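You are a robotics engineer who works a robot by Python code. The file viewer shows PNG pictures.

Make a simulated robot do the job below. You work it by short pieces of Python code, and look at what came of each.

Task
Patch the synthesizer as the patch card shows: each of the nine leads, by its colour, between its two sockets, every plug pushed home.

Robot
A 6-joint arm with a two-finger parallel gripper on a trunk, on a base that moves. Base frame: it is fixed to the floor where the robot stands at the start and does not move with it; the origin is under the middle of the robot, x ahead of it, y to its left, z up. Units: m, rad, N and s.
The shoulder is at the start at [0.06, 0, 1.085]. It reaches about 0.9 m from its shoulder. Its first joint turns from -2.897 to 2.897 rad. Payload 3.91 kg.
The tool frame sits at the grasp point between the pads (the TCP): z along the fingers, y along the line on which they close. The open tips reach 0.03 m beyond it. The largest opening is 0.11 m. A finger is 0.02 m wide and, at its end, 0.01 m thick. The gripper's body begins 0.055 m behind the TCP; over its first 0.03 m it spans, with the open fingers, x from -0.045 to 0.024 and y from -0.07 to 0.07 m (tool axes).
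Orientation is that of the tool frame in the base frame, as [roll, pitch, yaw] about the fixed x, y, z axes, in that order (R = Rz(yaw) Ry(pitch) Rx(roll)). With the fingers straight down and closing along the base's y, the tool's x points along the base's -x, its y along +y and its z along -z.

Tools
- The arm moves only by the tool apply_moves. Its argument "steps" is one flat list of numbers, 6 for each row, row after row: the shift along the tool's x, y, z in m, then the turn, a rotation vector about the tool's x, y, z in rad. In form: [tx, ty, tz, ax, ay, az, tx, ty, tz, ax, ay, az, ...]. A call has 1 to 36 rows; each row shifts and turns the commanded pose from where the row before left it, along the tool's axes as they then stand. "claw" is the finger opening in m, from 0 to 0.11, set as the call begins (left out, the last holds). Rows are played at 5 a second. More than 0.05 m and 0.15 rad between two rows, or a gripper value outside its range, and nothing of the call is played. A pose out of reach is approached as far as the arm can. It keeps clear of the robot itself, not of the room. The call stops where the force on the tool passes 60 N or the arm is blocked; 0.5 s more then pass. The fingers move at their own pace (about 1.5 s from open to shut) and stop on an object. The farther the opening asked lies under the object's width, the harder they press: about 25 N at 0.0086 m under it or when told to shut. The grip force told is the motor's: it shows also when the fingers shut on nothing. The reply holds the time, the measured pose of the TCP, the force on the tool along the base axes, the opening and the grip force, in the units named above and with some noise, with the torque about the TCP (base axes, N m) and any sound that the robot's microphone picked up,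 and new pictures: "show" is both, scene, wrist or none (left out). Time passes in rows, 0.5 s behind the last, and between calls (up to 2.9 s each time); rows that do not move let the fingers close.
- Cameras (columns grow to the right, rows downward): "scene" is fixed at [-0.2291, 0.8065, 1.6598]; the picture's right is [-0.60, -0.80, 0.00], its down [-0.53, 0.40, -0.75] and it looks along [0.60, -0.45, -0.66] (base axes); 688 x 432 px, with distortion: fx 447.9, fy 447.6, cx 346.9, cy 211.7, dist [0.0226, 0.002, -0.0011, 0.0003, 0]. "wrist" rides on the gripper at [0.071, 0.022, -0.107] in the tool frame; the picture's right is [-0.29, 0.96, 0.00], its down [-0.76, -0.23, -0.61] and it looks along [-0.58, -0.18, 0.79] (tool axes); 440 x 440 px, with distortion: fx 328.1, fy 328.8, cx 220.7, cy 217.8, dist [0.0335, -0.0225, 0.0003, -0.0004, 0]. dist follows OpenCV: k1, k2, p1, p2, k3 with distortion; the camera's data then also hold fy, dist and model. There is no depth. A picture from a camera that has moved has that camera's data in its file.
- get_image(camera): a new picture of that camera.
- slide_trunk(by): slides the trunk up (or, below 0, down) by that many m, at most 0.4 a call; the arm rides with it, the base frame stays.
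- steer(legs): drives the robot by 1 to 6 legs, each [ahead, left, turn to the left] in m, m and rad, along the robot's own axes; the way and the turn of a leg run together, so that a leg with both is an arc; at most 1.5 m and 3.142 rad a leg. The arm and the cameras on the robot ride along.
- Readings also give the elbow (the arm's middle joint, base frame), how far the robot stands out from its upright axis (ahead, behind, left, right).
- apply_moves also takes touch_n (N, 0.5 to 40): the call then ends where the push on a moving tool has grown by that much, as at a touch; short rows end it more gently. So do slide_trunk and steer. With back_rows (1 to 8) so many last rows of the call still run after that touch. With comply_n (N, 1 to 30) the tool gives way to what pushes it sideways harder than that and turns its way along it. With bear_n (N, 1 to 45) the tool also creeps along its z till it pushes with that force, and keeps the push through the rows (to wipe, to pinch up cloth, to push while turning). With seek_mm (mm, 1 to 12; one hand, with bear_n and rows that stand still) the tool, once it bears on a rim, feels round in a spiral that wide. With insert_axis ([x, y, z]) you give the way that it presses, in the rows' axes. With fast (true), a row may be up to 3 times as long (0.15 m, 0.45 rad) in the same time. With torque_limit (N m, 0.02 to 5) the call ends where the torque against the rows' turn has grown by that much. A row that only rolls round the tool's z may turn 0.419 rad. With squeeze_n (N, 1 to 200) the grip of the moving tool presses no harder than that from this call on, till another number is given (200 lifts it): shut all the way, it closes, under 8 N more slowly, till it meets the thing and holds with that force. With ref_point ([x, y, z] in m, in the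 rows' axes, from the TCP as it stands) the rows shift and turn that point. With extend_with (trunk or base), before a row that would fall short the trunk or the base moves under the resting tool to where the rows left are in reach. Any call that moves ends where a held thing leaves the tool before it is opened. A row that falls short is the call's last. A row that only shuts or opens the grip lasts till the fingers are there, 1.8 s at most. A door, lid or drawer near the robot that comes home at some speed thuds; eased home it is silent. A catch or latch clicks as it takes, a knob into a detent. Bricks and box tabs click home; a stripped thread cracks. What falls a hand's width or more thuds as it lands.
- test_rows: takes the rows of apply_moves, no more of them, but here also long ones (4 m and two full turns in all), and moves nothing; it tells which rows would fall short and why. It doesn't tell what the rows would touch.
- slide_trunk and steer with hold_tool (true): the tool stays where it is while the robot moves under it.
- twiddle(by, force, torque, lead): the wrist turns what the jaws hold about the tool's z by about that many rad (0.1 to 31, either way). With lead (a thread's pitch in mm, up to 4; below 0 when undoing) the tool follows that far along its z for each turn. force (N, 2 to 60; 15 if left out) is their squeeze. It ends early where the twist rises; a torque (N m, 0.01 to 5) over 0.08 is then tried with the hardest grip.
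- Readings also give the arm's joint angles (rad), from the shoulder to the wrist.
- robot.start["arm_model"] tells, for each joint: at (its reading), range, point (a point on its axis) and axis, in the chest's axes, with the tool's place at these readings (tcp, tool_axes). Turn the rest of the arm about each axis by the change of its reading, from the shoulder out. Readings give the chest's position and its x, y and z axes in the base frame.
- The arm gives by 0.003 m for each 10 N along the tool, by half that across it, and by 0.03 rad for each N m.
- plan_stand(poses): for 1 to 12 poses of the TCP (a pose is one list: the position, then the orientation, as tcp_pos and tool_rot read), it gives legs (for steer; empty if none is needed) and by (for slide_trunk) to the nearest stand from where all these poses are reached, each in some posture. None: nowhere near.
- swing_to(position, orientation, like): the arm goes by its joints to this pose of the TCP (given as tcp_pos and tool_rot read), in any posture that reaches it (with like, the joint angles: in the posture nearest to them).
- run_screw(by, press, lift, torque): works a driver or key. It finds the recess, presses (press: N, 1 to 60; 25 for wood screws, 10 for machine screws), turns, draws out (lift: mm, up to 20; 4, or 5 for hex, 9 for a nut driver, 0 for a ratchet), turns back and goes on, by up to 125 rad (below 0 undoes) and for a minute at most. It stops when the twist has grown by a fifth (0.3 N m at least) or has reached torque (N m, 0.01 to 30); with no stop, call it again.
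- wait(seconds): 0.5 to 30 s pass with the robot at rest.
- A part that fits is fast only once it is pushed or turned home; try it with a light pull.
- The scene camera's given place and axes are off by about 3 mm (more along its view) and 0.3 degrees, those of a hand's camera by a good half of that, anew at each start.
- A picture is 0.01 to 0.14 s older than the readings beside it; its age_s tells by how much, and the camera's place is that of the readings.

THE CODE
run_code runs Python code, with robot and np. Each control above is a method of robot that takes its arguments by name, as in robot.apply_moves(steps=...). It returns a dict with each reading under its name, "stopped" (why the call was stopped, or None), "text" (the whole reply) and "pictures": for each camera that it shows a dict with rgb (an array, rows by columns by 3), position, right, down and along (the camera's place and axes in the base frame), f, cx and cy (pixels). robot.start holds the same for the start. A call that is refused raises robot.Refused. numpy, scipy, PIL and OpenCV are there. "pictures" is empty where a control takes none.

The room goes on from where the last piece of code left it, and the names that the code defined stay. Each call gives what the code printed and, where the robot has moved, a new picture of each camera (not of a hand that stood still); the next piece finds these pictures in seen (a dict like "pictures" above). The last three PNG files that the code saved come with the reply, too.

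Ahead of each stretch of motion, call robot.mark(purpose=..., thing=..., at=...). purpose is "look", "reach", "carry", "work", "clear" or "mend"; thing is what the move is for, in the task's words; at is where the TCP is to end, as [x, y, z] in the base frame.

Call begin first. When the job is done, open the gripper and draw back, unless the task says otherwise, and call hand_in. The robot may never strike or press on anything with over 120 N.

Request:
begin()

```text
The code runs in /workdir/runs/start0.
time_s: 0.0
tcp_pos: [0.3984, 0.01, 1.2451]
tool_rot: [-3.14, 0.0, 3.141]
contact_force: [1.0, 0.1, 0.5]
moment: [-0.03, 0.03, 0.01]
width: 0.1101
finger_force: 0.2
joint angles: [-0.031, 0.082, 0.0, 1.4, 0.0, 1.66, 0.031]
elbow: [0.0605, 0.0011, 1.4521]
trunk travel left (down, up): [-0.525, 0.065]
robot x, y, heading: [-0.0012, 0.0005, -0.001]
stands out: [0.443, 0.296, 0.296, 0.296]
chest position: [0.0002, 0.0002, 1.0858]
chest axes: [[1.0, 0.0, -0.0002], [0.0, 1.0, -0.0005], [0.0002, 0.0005, 1.0]]
at 0 s; pictures: scene, wrist
```

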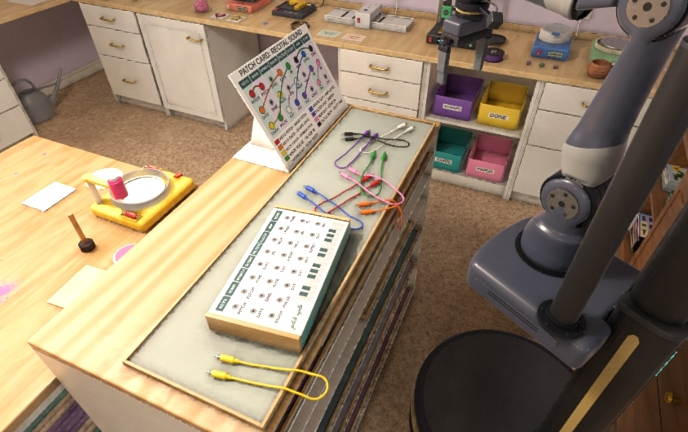

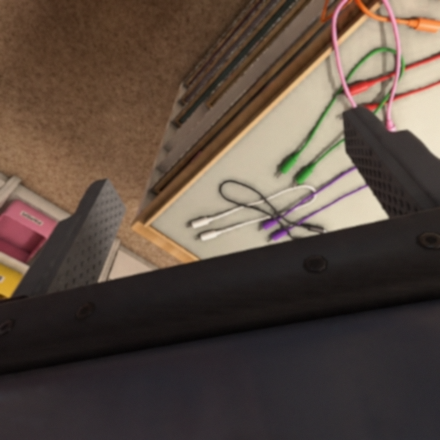

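```python
import numpy as np, cv2, json
from PIL import Image
s=robot.start
for k,v in s.items():
    if k not in('pictures',): print(k, v)
for c,p in s['pictures'].items():
    print(c,{k:v for k,v in p.items() if k!='rgb'})
print([m for m in dir(robot) if not m.startswith('_')])
im=s['pictures']['scene']['rgb']
Image.fromarray(im).resize((688*2,432*2),Image.LANCZOS).save('scene2.png')
Image.fromarray(im[10:250,210:450]).resize((1200,1200),Image.LANCZOS).save('scene_a.png')
Image.fromarray(im[190:430,160:400]).resize((1200,1200),Image.LANCZOS).save('scene_b.png')
```

```text
stopped None
text time_s: 0.0
tcp_pos: [0.3984, 0.01, 1.2451]
tool_rot: [-3.14, 0.0, 3.141]
contact_force: [1.0, 0.1, 0.5]
moment: [-0.03, 0.03, 0.01]
width: 0.1101
finger_force: 0.2
joint angles: [-0.031, 0.082, 0.0, 1.4, 0.0, 1.66, 0.031]
elbow: [0.0605, 0.0011, 1.4521]
trunk travel left (down, up): [-0.525, 0.065]
robot x, y, heading: [-0.0012, 0.0005, -0.001]
stands out: [0.443, 0.296, 0.296, 0.296]
chest position: [0.0002, 0.0002, 1.0858]
chest axes: [[1.0, 0.0, -0.0002], [0.0, 1.0, -0.0005], [0.0002, 0.0005, 1.0]]
time_s 0.0
tcp_pos [0.3984, 0.01, 1.2451]
tool_rot [-3.14, 0.0, 3.141]
contact_force [1.0, 0.1, 0.5]
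moment [-0.03, 0.03, 0.01]
width 0.1101
finger_force 0.2
joint angles [-0.031, 0.082, 0.0, 1.4, 0.0, 1.66, 0.031]
elbow [0.0605, 0.0011, 1.4521]
trunk travel left (down, up) [-0.525, 0.065]
robot x, y, heading [-0.0012, 0.0005, -0.001]
stands out [0.443, 0.296, 0.296, 0.296]
chest position [0.0002, 0.0002, 1.0858]
chest axes [[1.0, 0.0, -0.0002], [0.0, 1.0, -0.0005], [0.0002, 0.0005, 1.0]]
arm_model {'at': [-0.03107, 0.08255, 0.0, 1.39923, 0.0, 1.65981, 0.03107], 'range': [[-2.86234, 2.86234], [-1.46608, 2.05949], [0.0, 0.0], [0.03491, 2.6529], [-2.86234, 2.86234], [-2.00713, 2.00713], [-3.00197, 3.00197]], 'point': [[0.0598, -0.0004, -0.1655], [0.0597, -0.0005, 0.0002], [0.0687, -0.0003, 0.109], [0.0597, -0.0007, 0.3654], [0.1695, 0.0027, 0.3451], [0.3969, 0.0098, 0.3655], [0.3969, 0.0098, 0.2955]], 'axis': [[0.0002, 0.0005, -1.0], [-0.031, 0.9995, 0.0005], [0.0, 0.0, 0.0], [-0.031, 0.9995, 0.0005], [0.9955, 0.0309, 0.0892], [-0.031, 0.9995, 0.0004], [0.0003, 0.0004, -1.0]], 'slides': [False, False, False, False, False, False, False], 'tcp': [0.397, 0.0099, 0.1605], 'tool_axes': [[-1.0, 0.0, -0.0003], [0.0, 1.0, 0.0004], [0.0003, 0.0004, -1.0]]}
scene {'position': array([-0.2291,  0.8065,  1.6598]), 'right': array([-0.603 , -0.7978,  0.    ]), 'down': array([-0.5268,  0.3982, -0.751 ]), 'along': array([ 0.5991, -0.4528, -0.6603]), 'f': 447.9, 'cx': 346.9, 'cy': 211.7, 'fy': 447.6, 'dist': array([ 0.0226,  0.002 , -0.0011,  0.0003,  0.    ]), 'model': 'radial', 'age_s': 0.058}
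wrist {'position': array([0.3253, 0.0316, 1.3517]), 'right': array([ 2.886e-01,  9.575e-01, -3.000e-04]), 'down': array([ 0.7607, -0.2291,  0.6074]), 'along': array([ 0.5814, -0.1756, -0.7944]), 'f': 328.1, 'cx': 220.7, 'cy': 217.8, 'fy': 328.8, 'dist': array([ 0.0335, -0.0225,  0.0003, -0.0004,  0.    ]), 'model': 'radial', 'age_s': 0.016}
['Refused', 'start']
at 0 s; pictures: scene2.png, scene_a.png, scene_b.png
```

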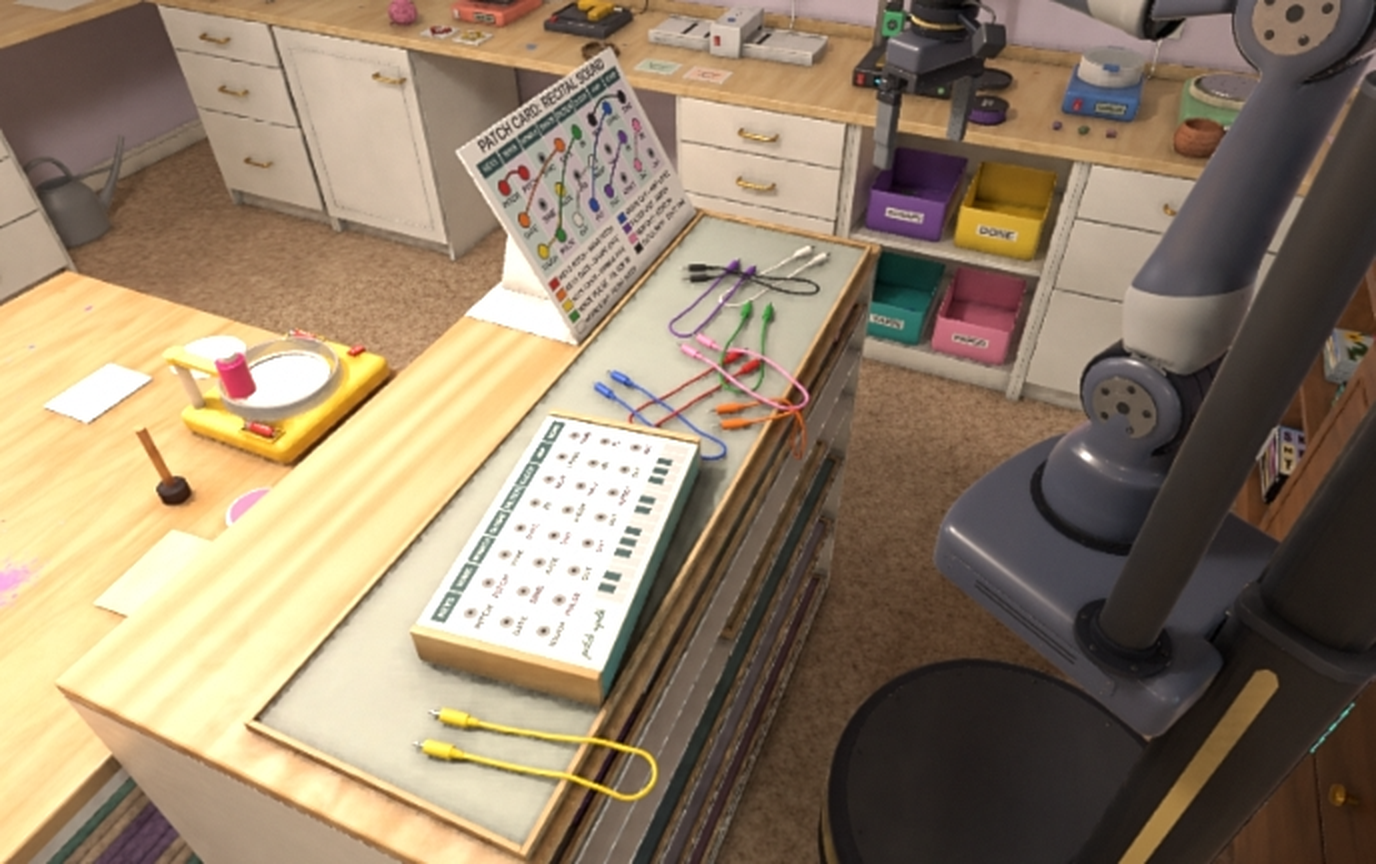

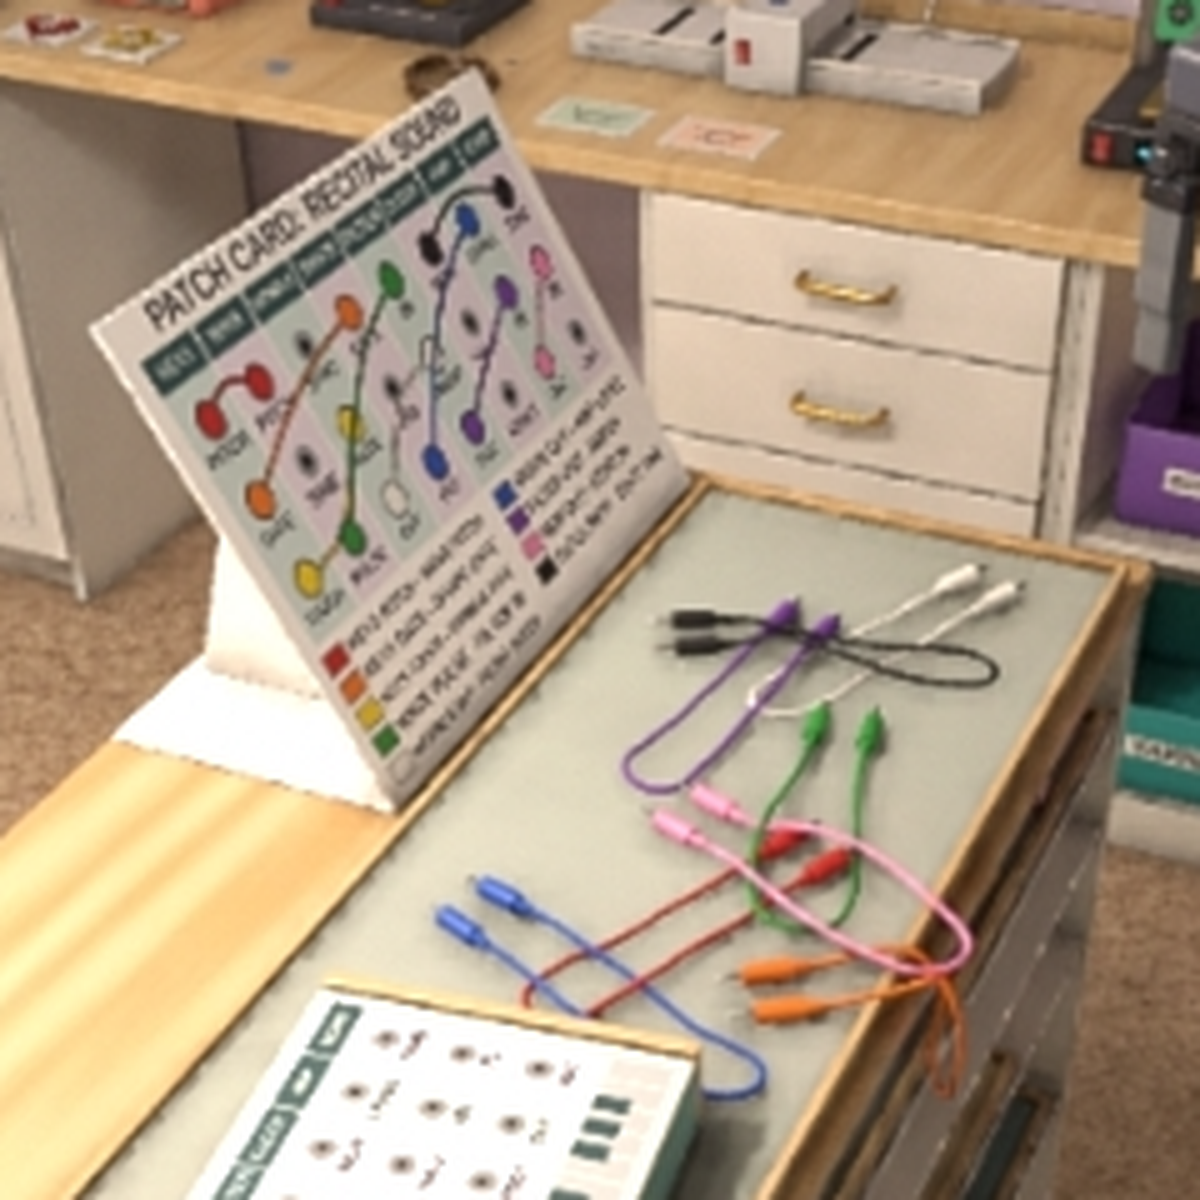

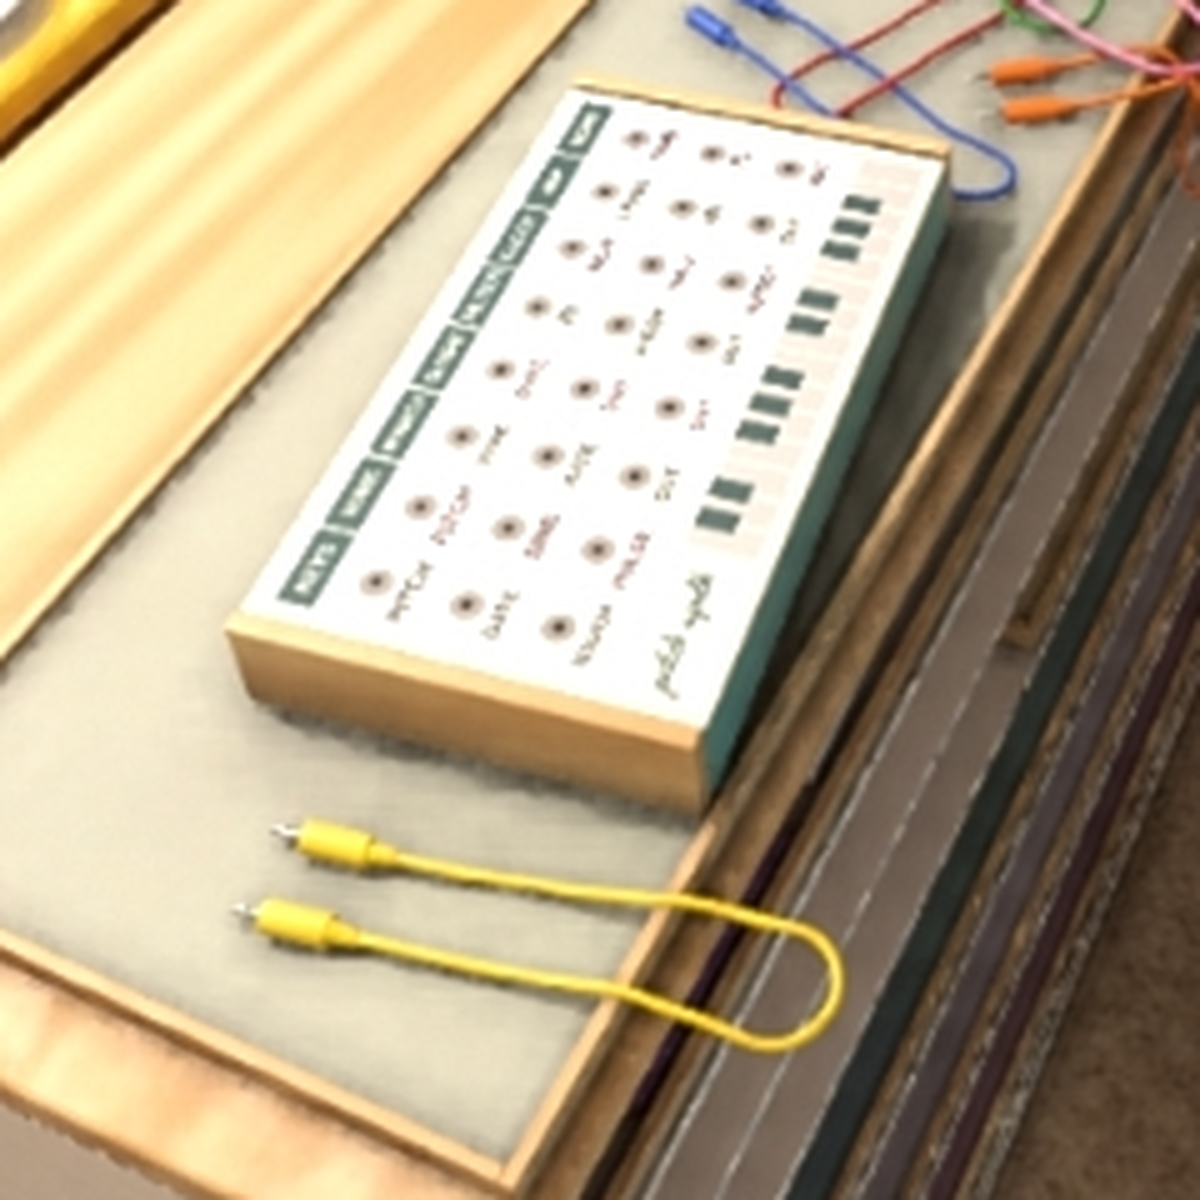

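```python
from scipy.spatial.transform import Rotation as Rot
def K(p): return np.array([[p['f'],0,p['cx']],[0,p.get('fy',p['f']),p['cy']],[0,0,1.]])
def Rc(p):
    R=np.array([p['right'],p['down'],p['along']],float).T
    u,_,vt=np.linalg.svd(R); return u@vt
def ray(p,uv):
    uv=np.array(uv,float).reshape(-1,1,2)
    n=cv2.undistortPoints(uv,K(p),np.array(p['dist'],float)).reshape(-1,2)
    d=np.c_[n,np.ones(len(n))]@Rc(p).T
    d/=np.linalg.norm(d,axis=1)[:,None]
    return d if len(d)>1 else d[0]
def onz(p,uv,z):
    d=ray(p,uv); o=np.array(p['position'])
    t=(z-o[2])/d[...,2]
    return o+d*np.array(t)[...,None]
def proj(p,X):
    X=np.array(X,float).reshape(-1,3)
    Xc=(X-np.array(p['position']))@Rc(p)
    uv,_=cv2.projectPoints(Xc,np.zeros(3),np.zeros(3),K(p),np.array(p['dist'],float))
    uv=uv.reshape(-1,2)
    return uv if len(uv)>1 else uv[0]
def tri(obs):
    A=np.zeros((3,3));b=np.zeros(3)
    for p,uv in obs:
        d=ray(p,uv);M=np.eye(3)-np.outer(d,d);A+=M;b+=M@np.array(p['position'])
    X=np.linalg.solve(A,b)
    return X,[np.round(proj(p,X)-np.array(uv),1) for p,uv in obs]
def avg(cam,n=8):
    ims=[]
    for i in range(n):
        r=robot.get_image(camera=cam)
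        p=r['pictures'][cam]; ims.append(p['rgb'].astype(float))
    p=dict(p); p['rgb']=np.clip(np.mean(ims,0)+.5,0,255).astype(np.uint8)
    return p
def crop(p,x0,y0,x1,y1,name,sc=None,grid=10,pts=None):
    im=p['rgb'] if isinstance(p,dict) else p
    if sc is None: sc=max(1,int(1100/max(x1-x0,y1-y0)))
    c=cv2.resize(im[y0:y1,x0:x1],None,fx=sc,fy=sc,interpolation=cv2.INTER_CUBIC)
    c=np.ascontiguousarray(c)
    if grid:
        for x in range((x0//grid+1)*grid,x1,grid):
            X=int((x-x0+.5)*sc); cv2.line(c,(X,0),(X,8),(255,0,0),1); cv2.putText(c,str(x),(X-12,20),0,.38,(255,0,0),1)
        for y in range((y0//grid+1)*grid,y1,grid):
            Y=int((y-y0+.5)*sc); cv2.line(c,(0,Y),(8,Y),(255,0,0),1); cv2.putText(c,str(y),(10,Y+4),0,.38,(255,0,0),1)
    if pts is not None:
        for u,v in np.array(pts).reshape(-1,2):
            cv2.drawMarker(c,(int((u-x0+.5)*sc),int((v-y0+.5)*sc)),(0,255,255),cv2.MARKER_CROSS,9,1)
    Image.fromarray(c).save(name)
S0=avg('scene',12); W0=avg('wrist',12)
r=robot.get_image(camera='scene'); print(r.keys(), r.get('time_s'))
crop(S0,320,100,440,240,'a.png',sc=8)
crop(W0,120,0,440,270,'b.png',sc=4,grid=20)
crop(S0,220,15,360,180,'c.png',sc=7)
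```

```text
dict_keys(['stopped', 'text', 'taken', 'pictures']) None
at 0 s; pictures: a.png, b.png, c.png
```

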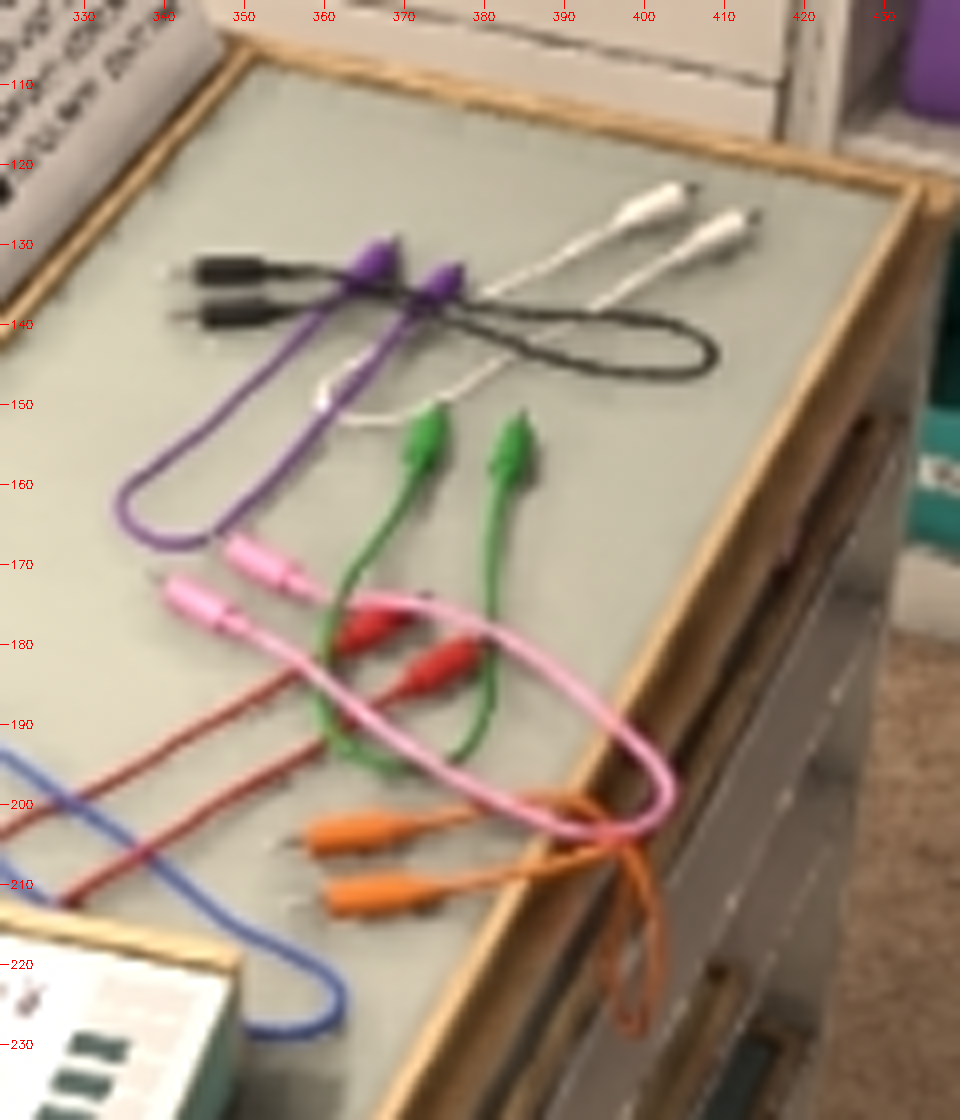

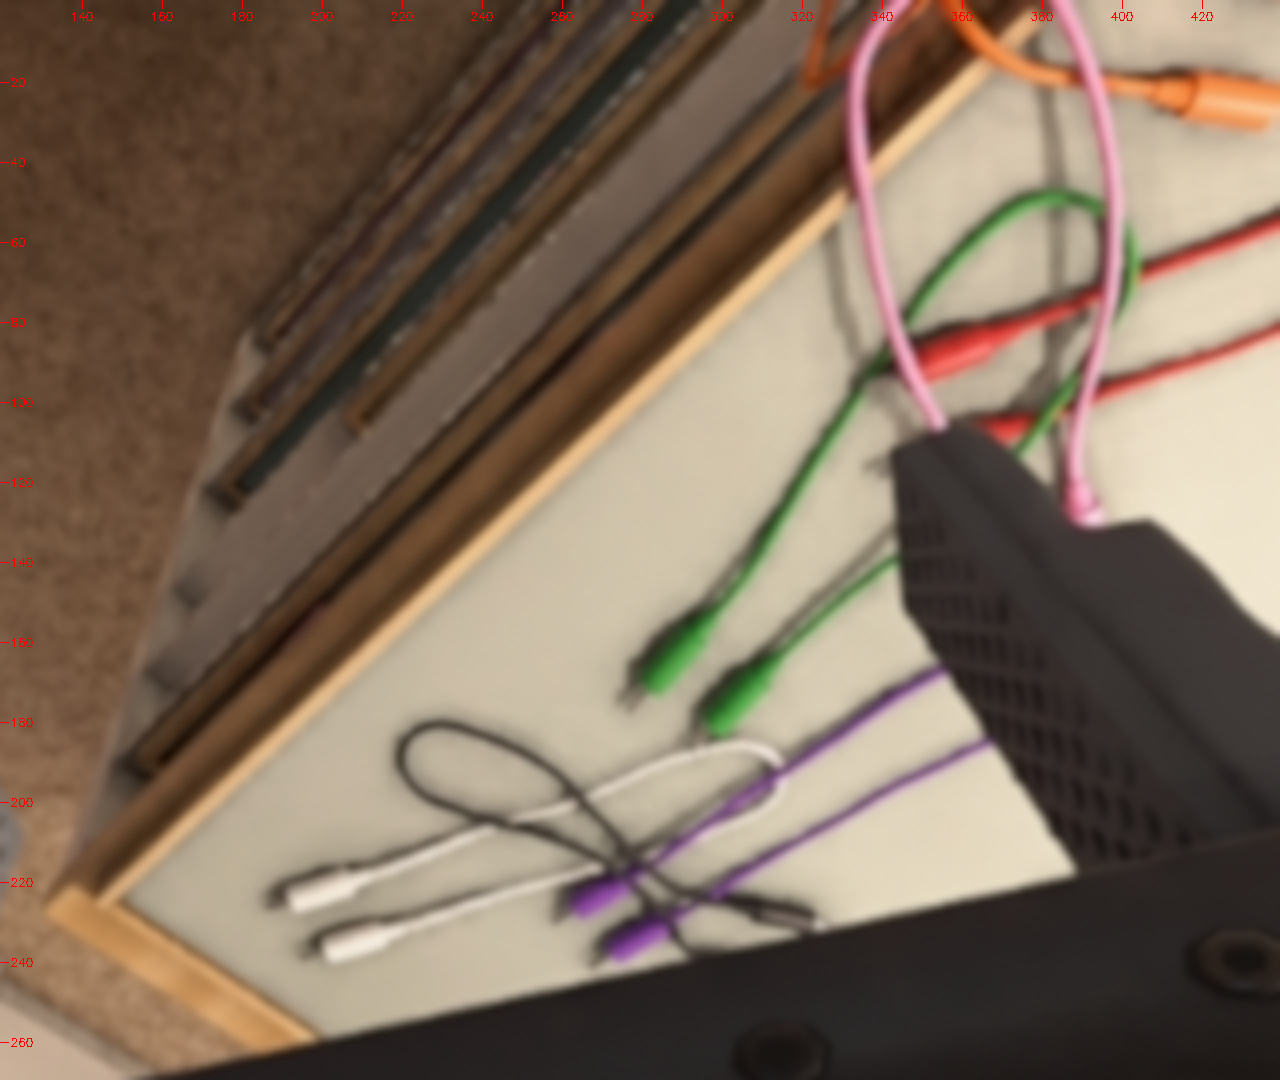

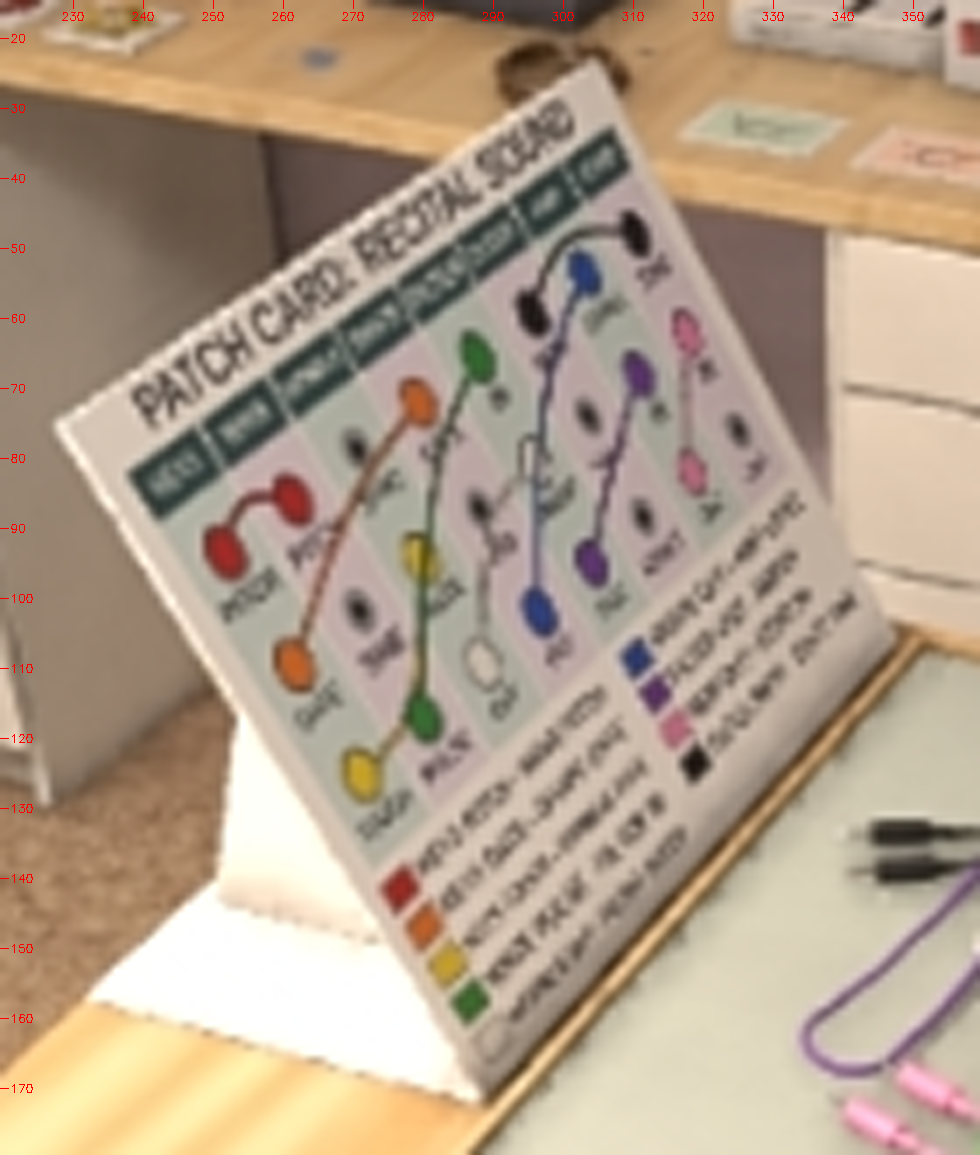

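```python
src=np.float32([[227.3,75],[303.8,22.5],[347.3,105],[288.5,171.5]])
dst=np.float32([[0,0],[1200,0],[1200,900],[0,900]])
H=cv2.getPerspectiveTransform(src,dst)
Image.fromarray(cv2.warpPerspective(S0['rgb'],H,(1200,900),flags=cv2.INTER_CUBIC)).save('card.png')
pairs={'white1':((408.5,128),(199,222)),'white2':((401.5,125),(208,235)),'green1':((383.5,156),(287.5,163.5)),'green2':((373,154.5),(303.5,173.5)),
'purple1':((374.8,134.6),(268,223.5)),'purple2':((366.3,132),(278,234.5)),'orange':((365,203.5),(429,25)),'corner':((434.5,123),(145,225)),'red':((375.5,182.5),(359,87))}
for k,(a,b) in pairs.items():
    X,e=tri([(S0,a),(W0,b)]);print(k,X.round(4),e)
crop(S0,195,195,365,360,'a.png',sc=7)
```

```text
white1 [ 0.6439 -0.101   0.9179] [array([0.7, 0.5]), array([1. , 1.3])]
white2 [ 0.6733 -0.0959  0.918 ] [array([0.2, 0.2]), array([0.3, 0.4])]
green1 [0.5788 0.06   0.9138] [array([0.4, 0.3]), array([0.6, 0.8])]
green2 [0.6024 0.0803 0.9144] [array([0.4, 0.3]), array([0.6, 0.8])]
purple1 [0.6799 0.0091 0.9174] [array([0.4, 0.4]), array([0.5, 0.9])]
purple2 [0.7083 0.0205 0.9174] [array([0.3, 0.3]), array([0.4, 0.7])]
orange [0.4447 0.2415 0.9175] [array([-0.8, -0.6]), array([-1.3, -1.8])]
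corner [ 0.622  -0.1922  0.9158] [array([-0., -0.]), array([-0., -0.])]
red [0.4935 0.1637 0.9178] [array([-0.1, -0.1]), array([-0.2, -0.3])]
at 0 s; pictures: card.png, a.png
```

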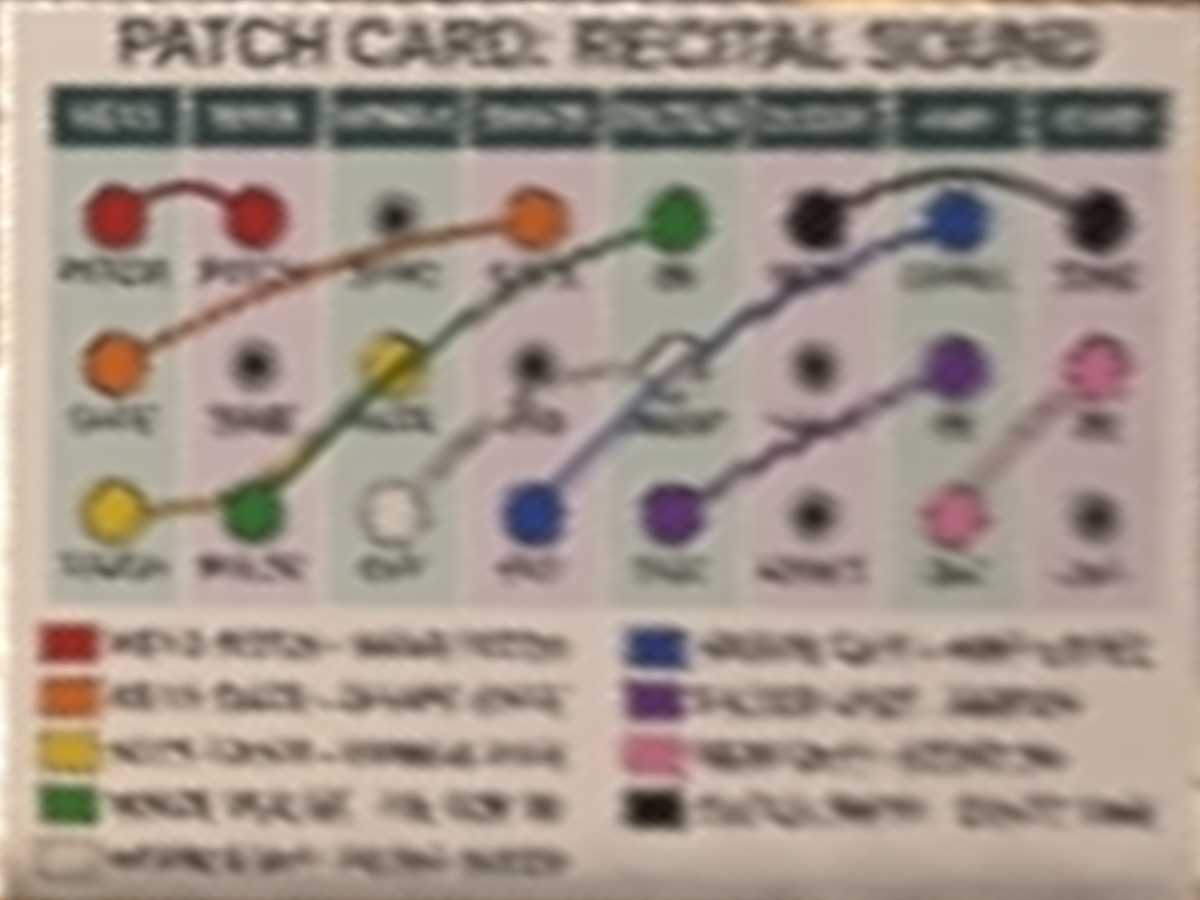

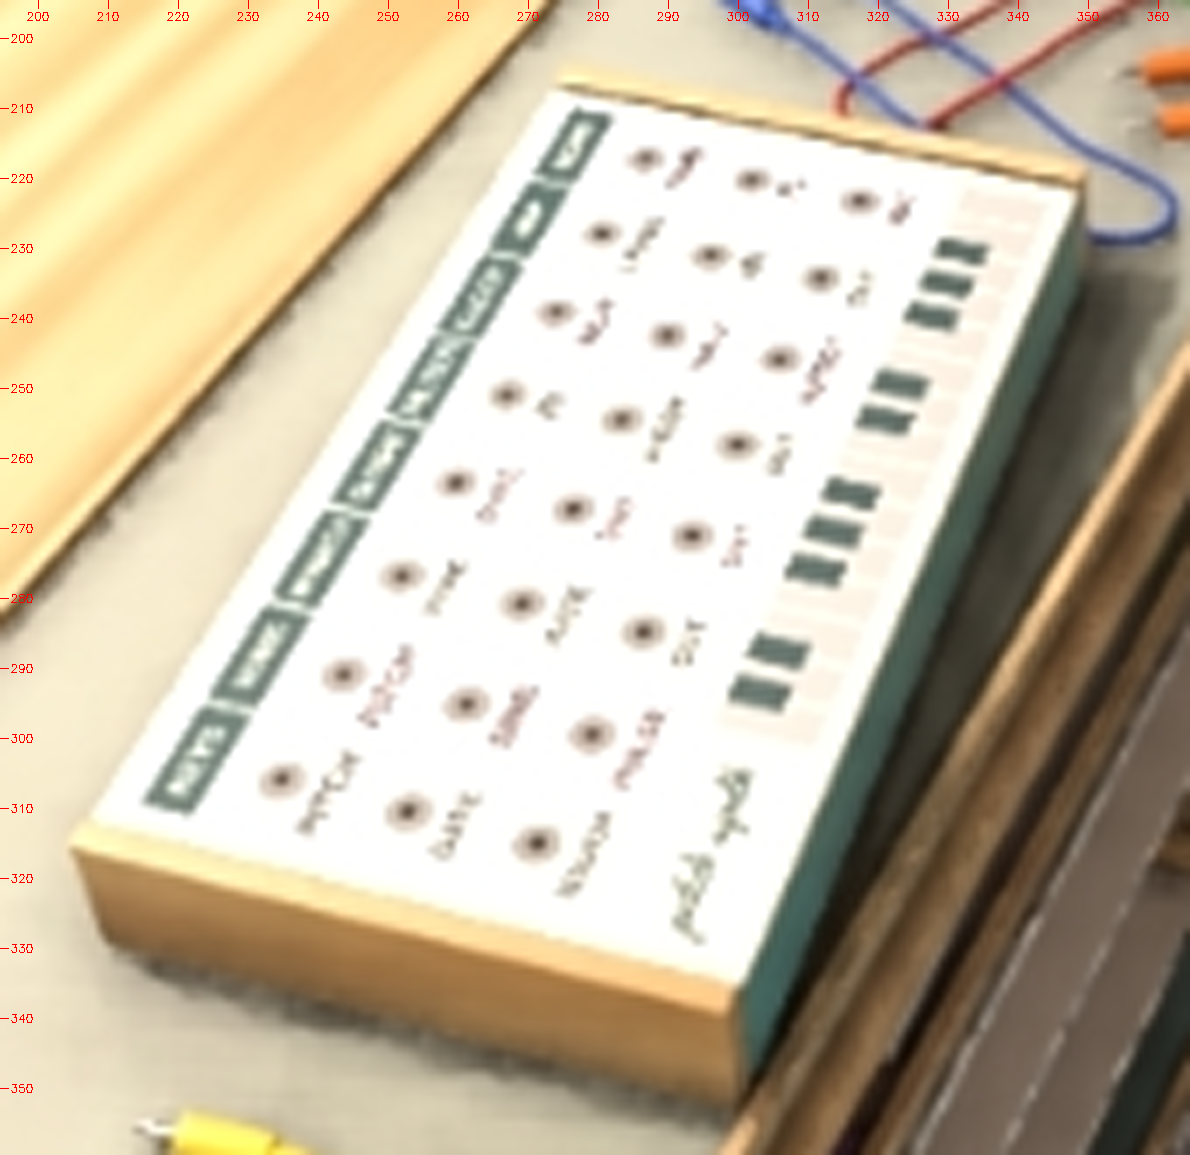

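```python
def ortho(p,z,x0,x1,y0,y1,res=0.001,name=None,step=0.05):
    # picture: up = +x, left = +y
    xs=np.arange(x1,x0,-res); ys=np.arange(y1,y0,-res)
    X,Y=np.meshgrid(xs,ys,indexing='ij')
    uv=proj(p,np.c_[X.ravel(),Y.ravel(),np.full(X.size,z)]).reshape(X.shape+(2,)).astype(np.float32)
    im=cv2.remap(p['rgb'],uv[...,0],uv[...,1],cv2.INTER_CUBIC)
    if step:
        for x in np.arange(np.ceil(x0/step)*step,x1,step):
            r=int((x1-x)/res); cv2.line(im,(0,r),(10,r),(255,0,0),1); cv2.putText(im,'%.2f'%x,(12,r+4),0,.4,(255,0,0),1)
            for y in np.arange(np.ceil(y0/step)*step,y1,step):
                cv2.drawMarker(im,(int((y1-y)/res),r),(0,200,255),cv2.MARKER_CROSS,5,1)
        for y in np.arange(np.ceil(y0/step)*step,y1,step):
            c=int((y1-y)/res); cv2.line(im,(c,0),(c,10),(255,0,0),1); cv2.putText(im,'%.2f'%y,(c-14,22),0,.4,(255,0,0),1)
    if name: Image.fromarray(im).save(name)
    return im
ortho(S0,0.915,-0.05,0.95,-0.3,1.05,0.001,'a.png')
g=cv2.cvtColor(S0['rgb'],cv2.COLOR_RGB2GRAY).astype(float)
init=[[(235,306),(253,310.5),(271.5,315)],[(243.7,291),(261.3,295),(279,299.5)],[(252,277),(269,281),(286.5,285)],[(259.7,263.5),(276.5,267.3),(293.3,271)],[(267,251),(283.4,254.5),(300,258)],[(274,239),(290,242.4),(306,246)],[(280.5,228),(296,231),(311.7,234.3)],[(286.8,217.3),(302,220.3),(317.4,223.3)]]
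def cen(g,uv,r=3.2):
    u,v=uv
    for it in range(5):
        xs=np.arange(int(u)-5,int(u)+7);ys=np.arange(int(v)-5,int(v)+7)
        XX,YY=np.meshgrid(xs,ys)
        w=np.clip(235-g[YY,XX],0,None)*np.clip(r+.5-np.hypot(XX-u,YY-v),0,1)
        u=(w*XX).sum()/w.sum();v=(w*YY).sum()/w.sum()
    return u,v
SUV=np.array([[cen(g,q) for q in c] for c in init])
for z in (0.95,0.96,0.97):
    P=onz(S0,SUV.reshape(-1,2),z).reshape(8,3,3)
    A=np.array([[1,c,r] for c in range(8) for r in range(3)])
    co,res,_,_=np.linalg.lstsq(A,P.reshape(-1,3)[:,:2],rcond=None)
    print(z,co.round(4),np.linalg.norm(co[1]),np.linalg.norm(co[2]),np.degrees(np.arctan2(co[1,1],co[1,0])),np.degrees(np.arctan2(co[2,1],co[2,0])),np.abs(A@co-P.reshape(-1,3)[:,:2]).max())
# height of the box from a corner
for top,bot in (((205,315.5),(209.5,329)),((299.5,339),(300.5,352.5))):
    B=onz(S0,bot,0.910); d=ray(S0,top);o=S0['position']; t=np.dot(B[:2]-o[:2],d[:2])/np.dot(d[:2],d[:2]); print(B,o+t*d)
```

```text
0.95 [[ 0.3251  0.6593]
 [ 0.0228 -0.0306]
 [-0.0305 -0.0228]] 0.03815501219417163 0.038095140203872425 -53.31199277537275 -143.1996818153543 0.00024221140020963539
0.96 [[ 0.3173  0.6614]
 [ 0.0225 -0.0302]
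 [-0.0301 -0.0225]] 0.03761746623482854 0.03755843774960537 -53.31199277537269 -143.19968181535438 0.00023879901080137156
0.97 [[ 0.3095  0.6634]
 [ 0.0222 -0.0297]
 [-0.0296 -0.0222]] 0.03707992027548544 0.03702173529533843 -53.31199277537272 -143.19968181535435 0.0002353866213928857
[0.33614993 0.7148971  0.91      ] [0.3360973  0.71457351 0.95375496]
[0.18585761 0.60135837 0.91      ] [0.1853219  0.60028179 0.95425323]
at 0 s; pictures: a.png
```

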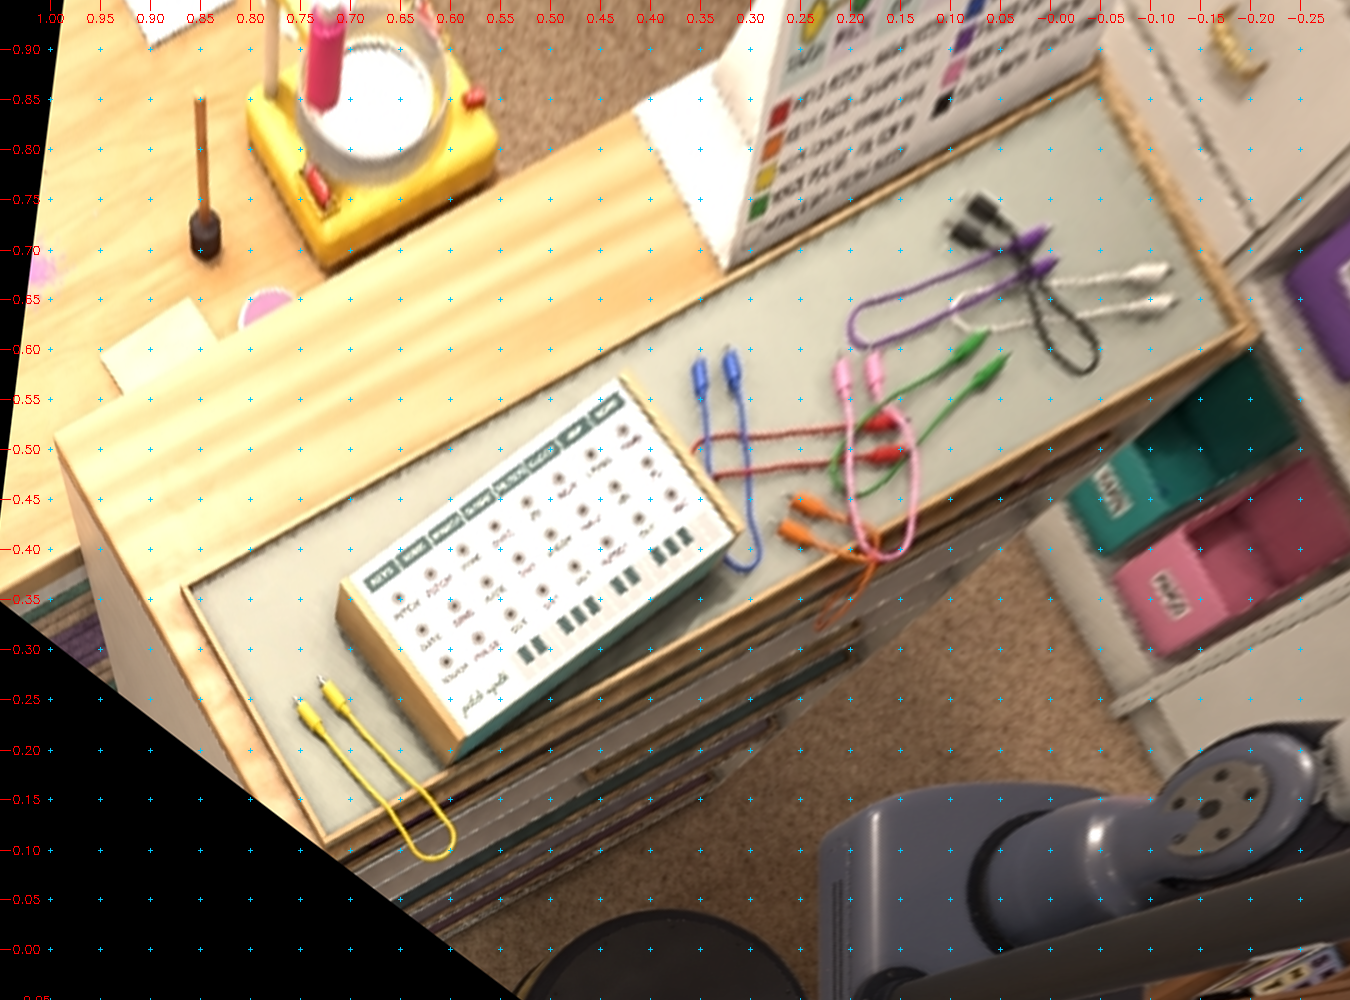

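```python
def Rrpy(r): return Rot.from_euler('xyz',r).as_matrix()
p0=np.array(s['tcp_pos']);R0=Rrpy(s['tool_rot'])
pts=[[0,0,0],[0.071,0.022,-0.107]]+[[x,y,z] for x in(-.045,.024) for y in(-.07,.07) for z in(-.055,-.085)]+[[x,y,0.03] for x in(-.01,.01) for y in(-.055,.055)]
crop(S0,420,0,530,100,'a.png',sc=10,pts=proj(S0,np.array(pts)@R0.T+p0))
ortho(S0,0.9165,0.19,0.31,0.66,0.79,0.000125,'b.png',step=0.01)
crop(W0,0,0,440,440,'c.png',sc=3,grid=20,pts=proj(W0,np.array([[x,y,z] for x in(-.01,.01) for y in(-.055,.055) for z in(0.03,0,-.03)]+[[0,0,0],[0,0,.03]])@R0.T+p0))
```

```text
at 0 s; pictures: a.png, b.png, c.png
```

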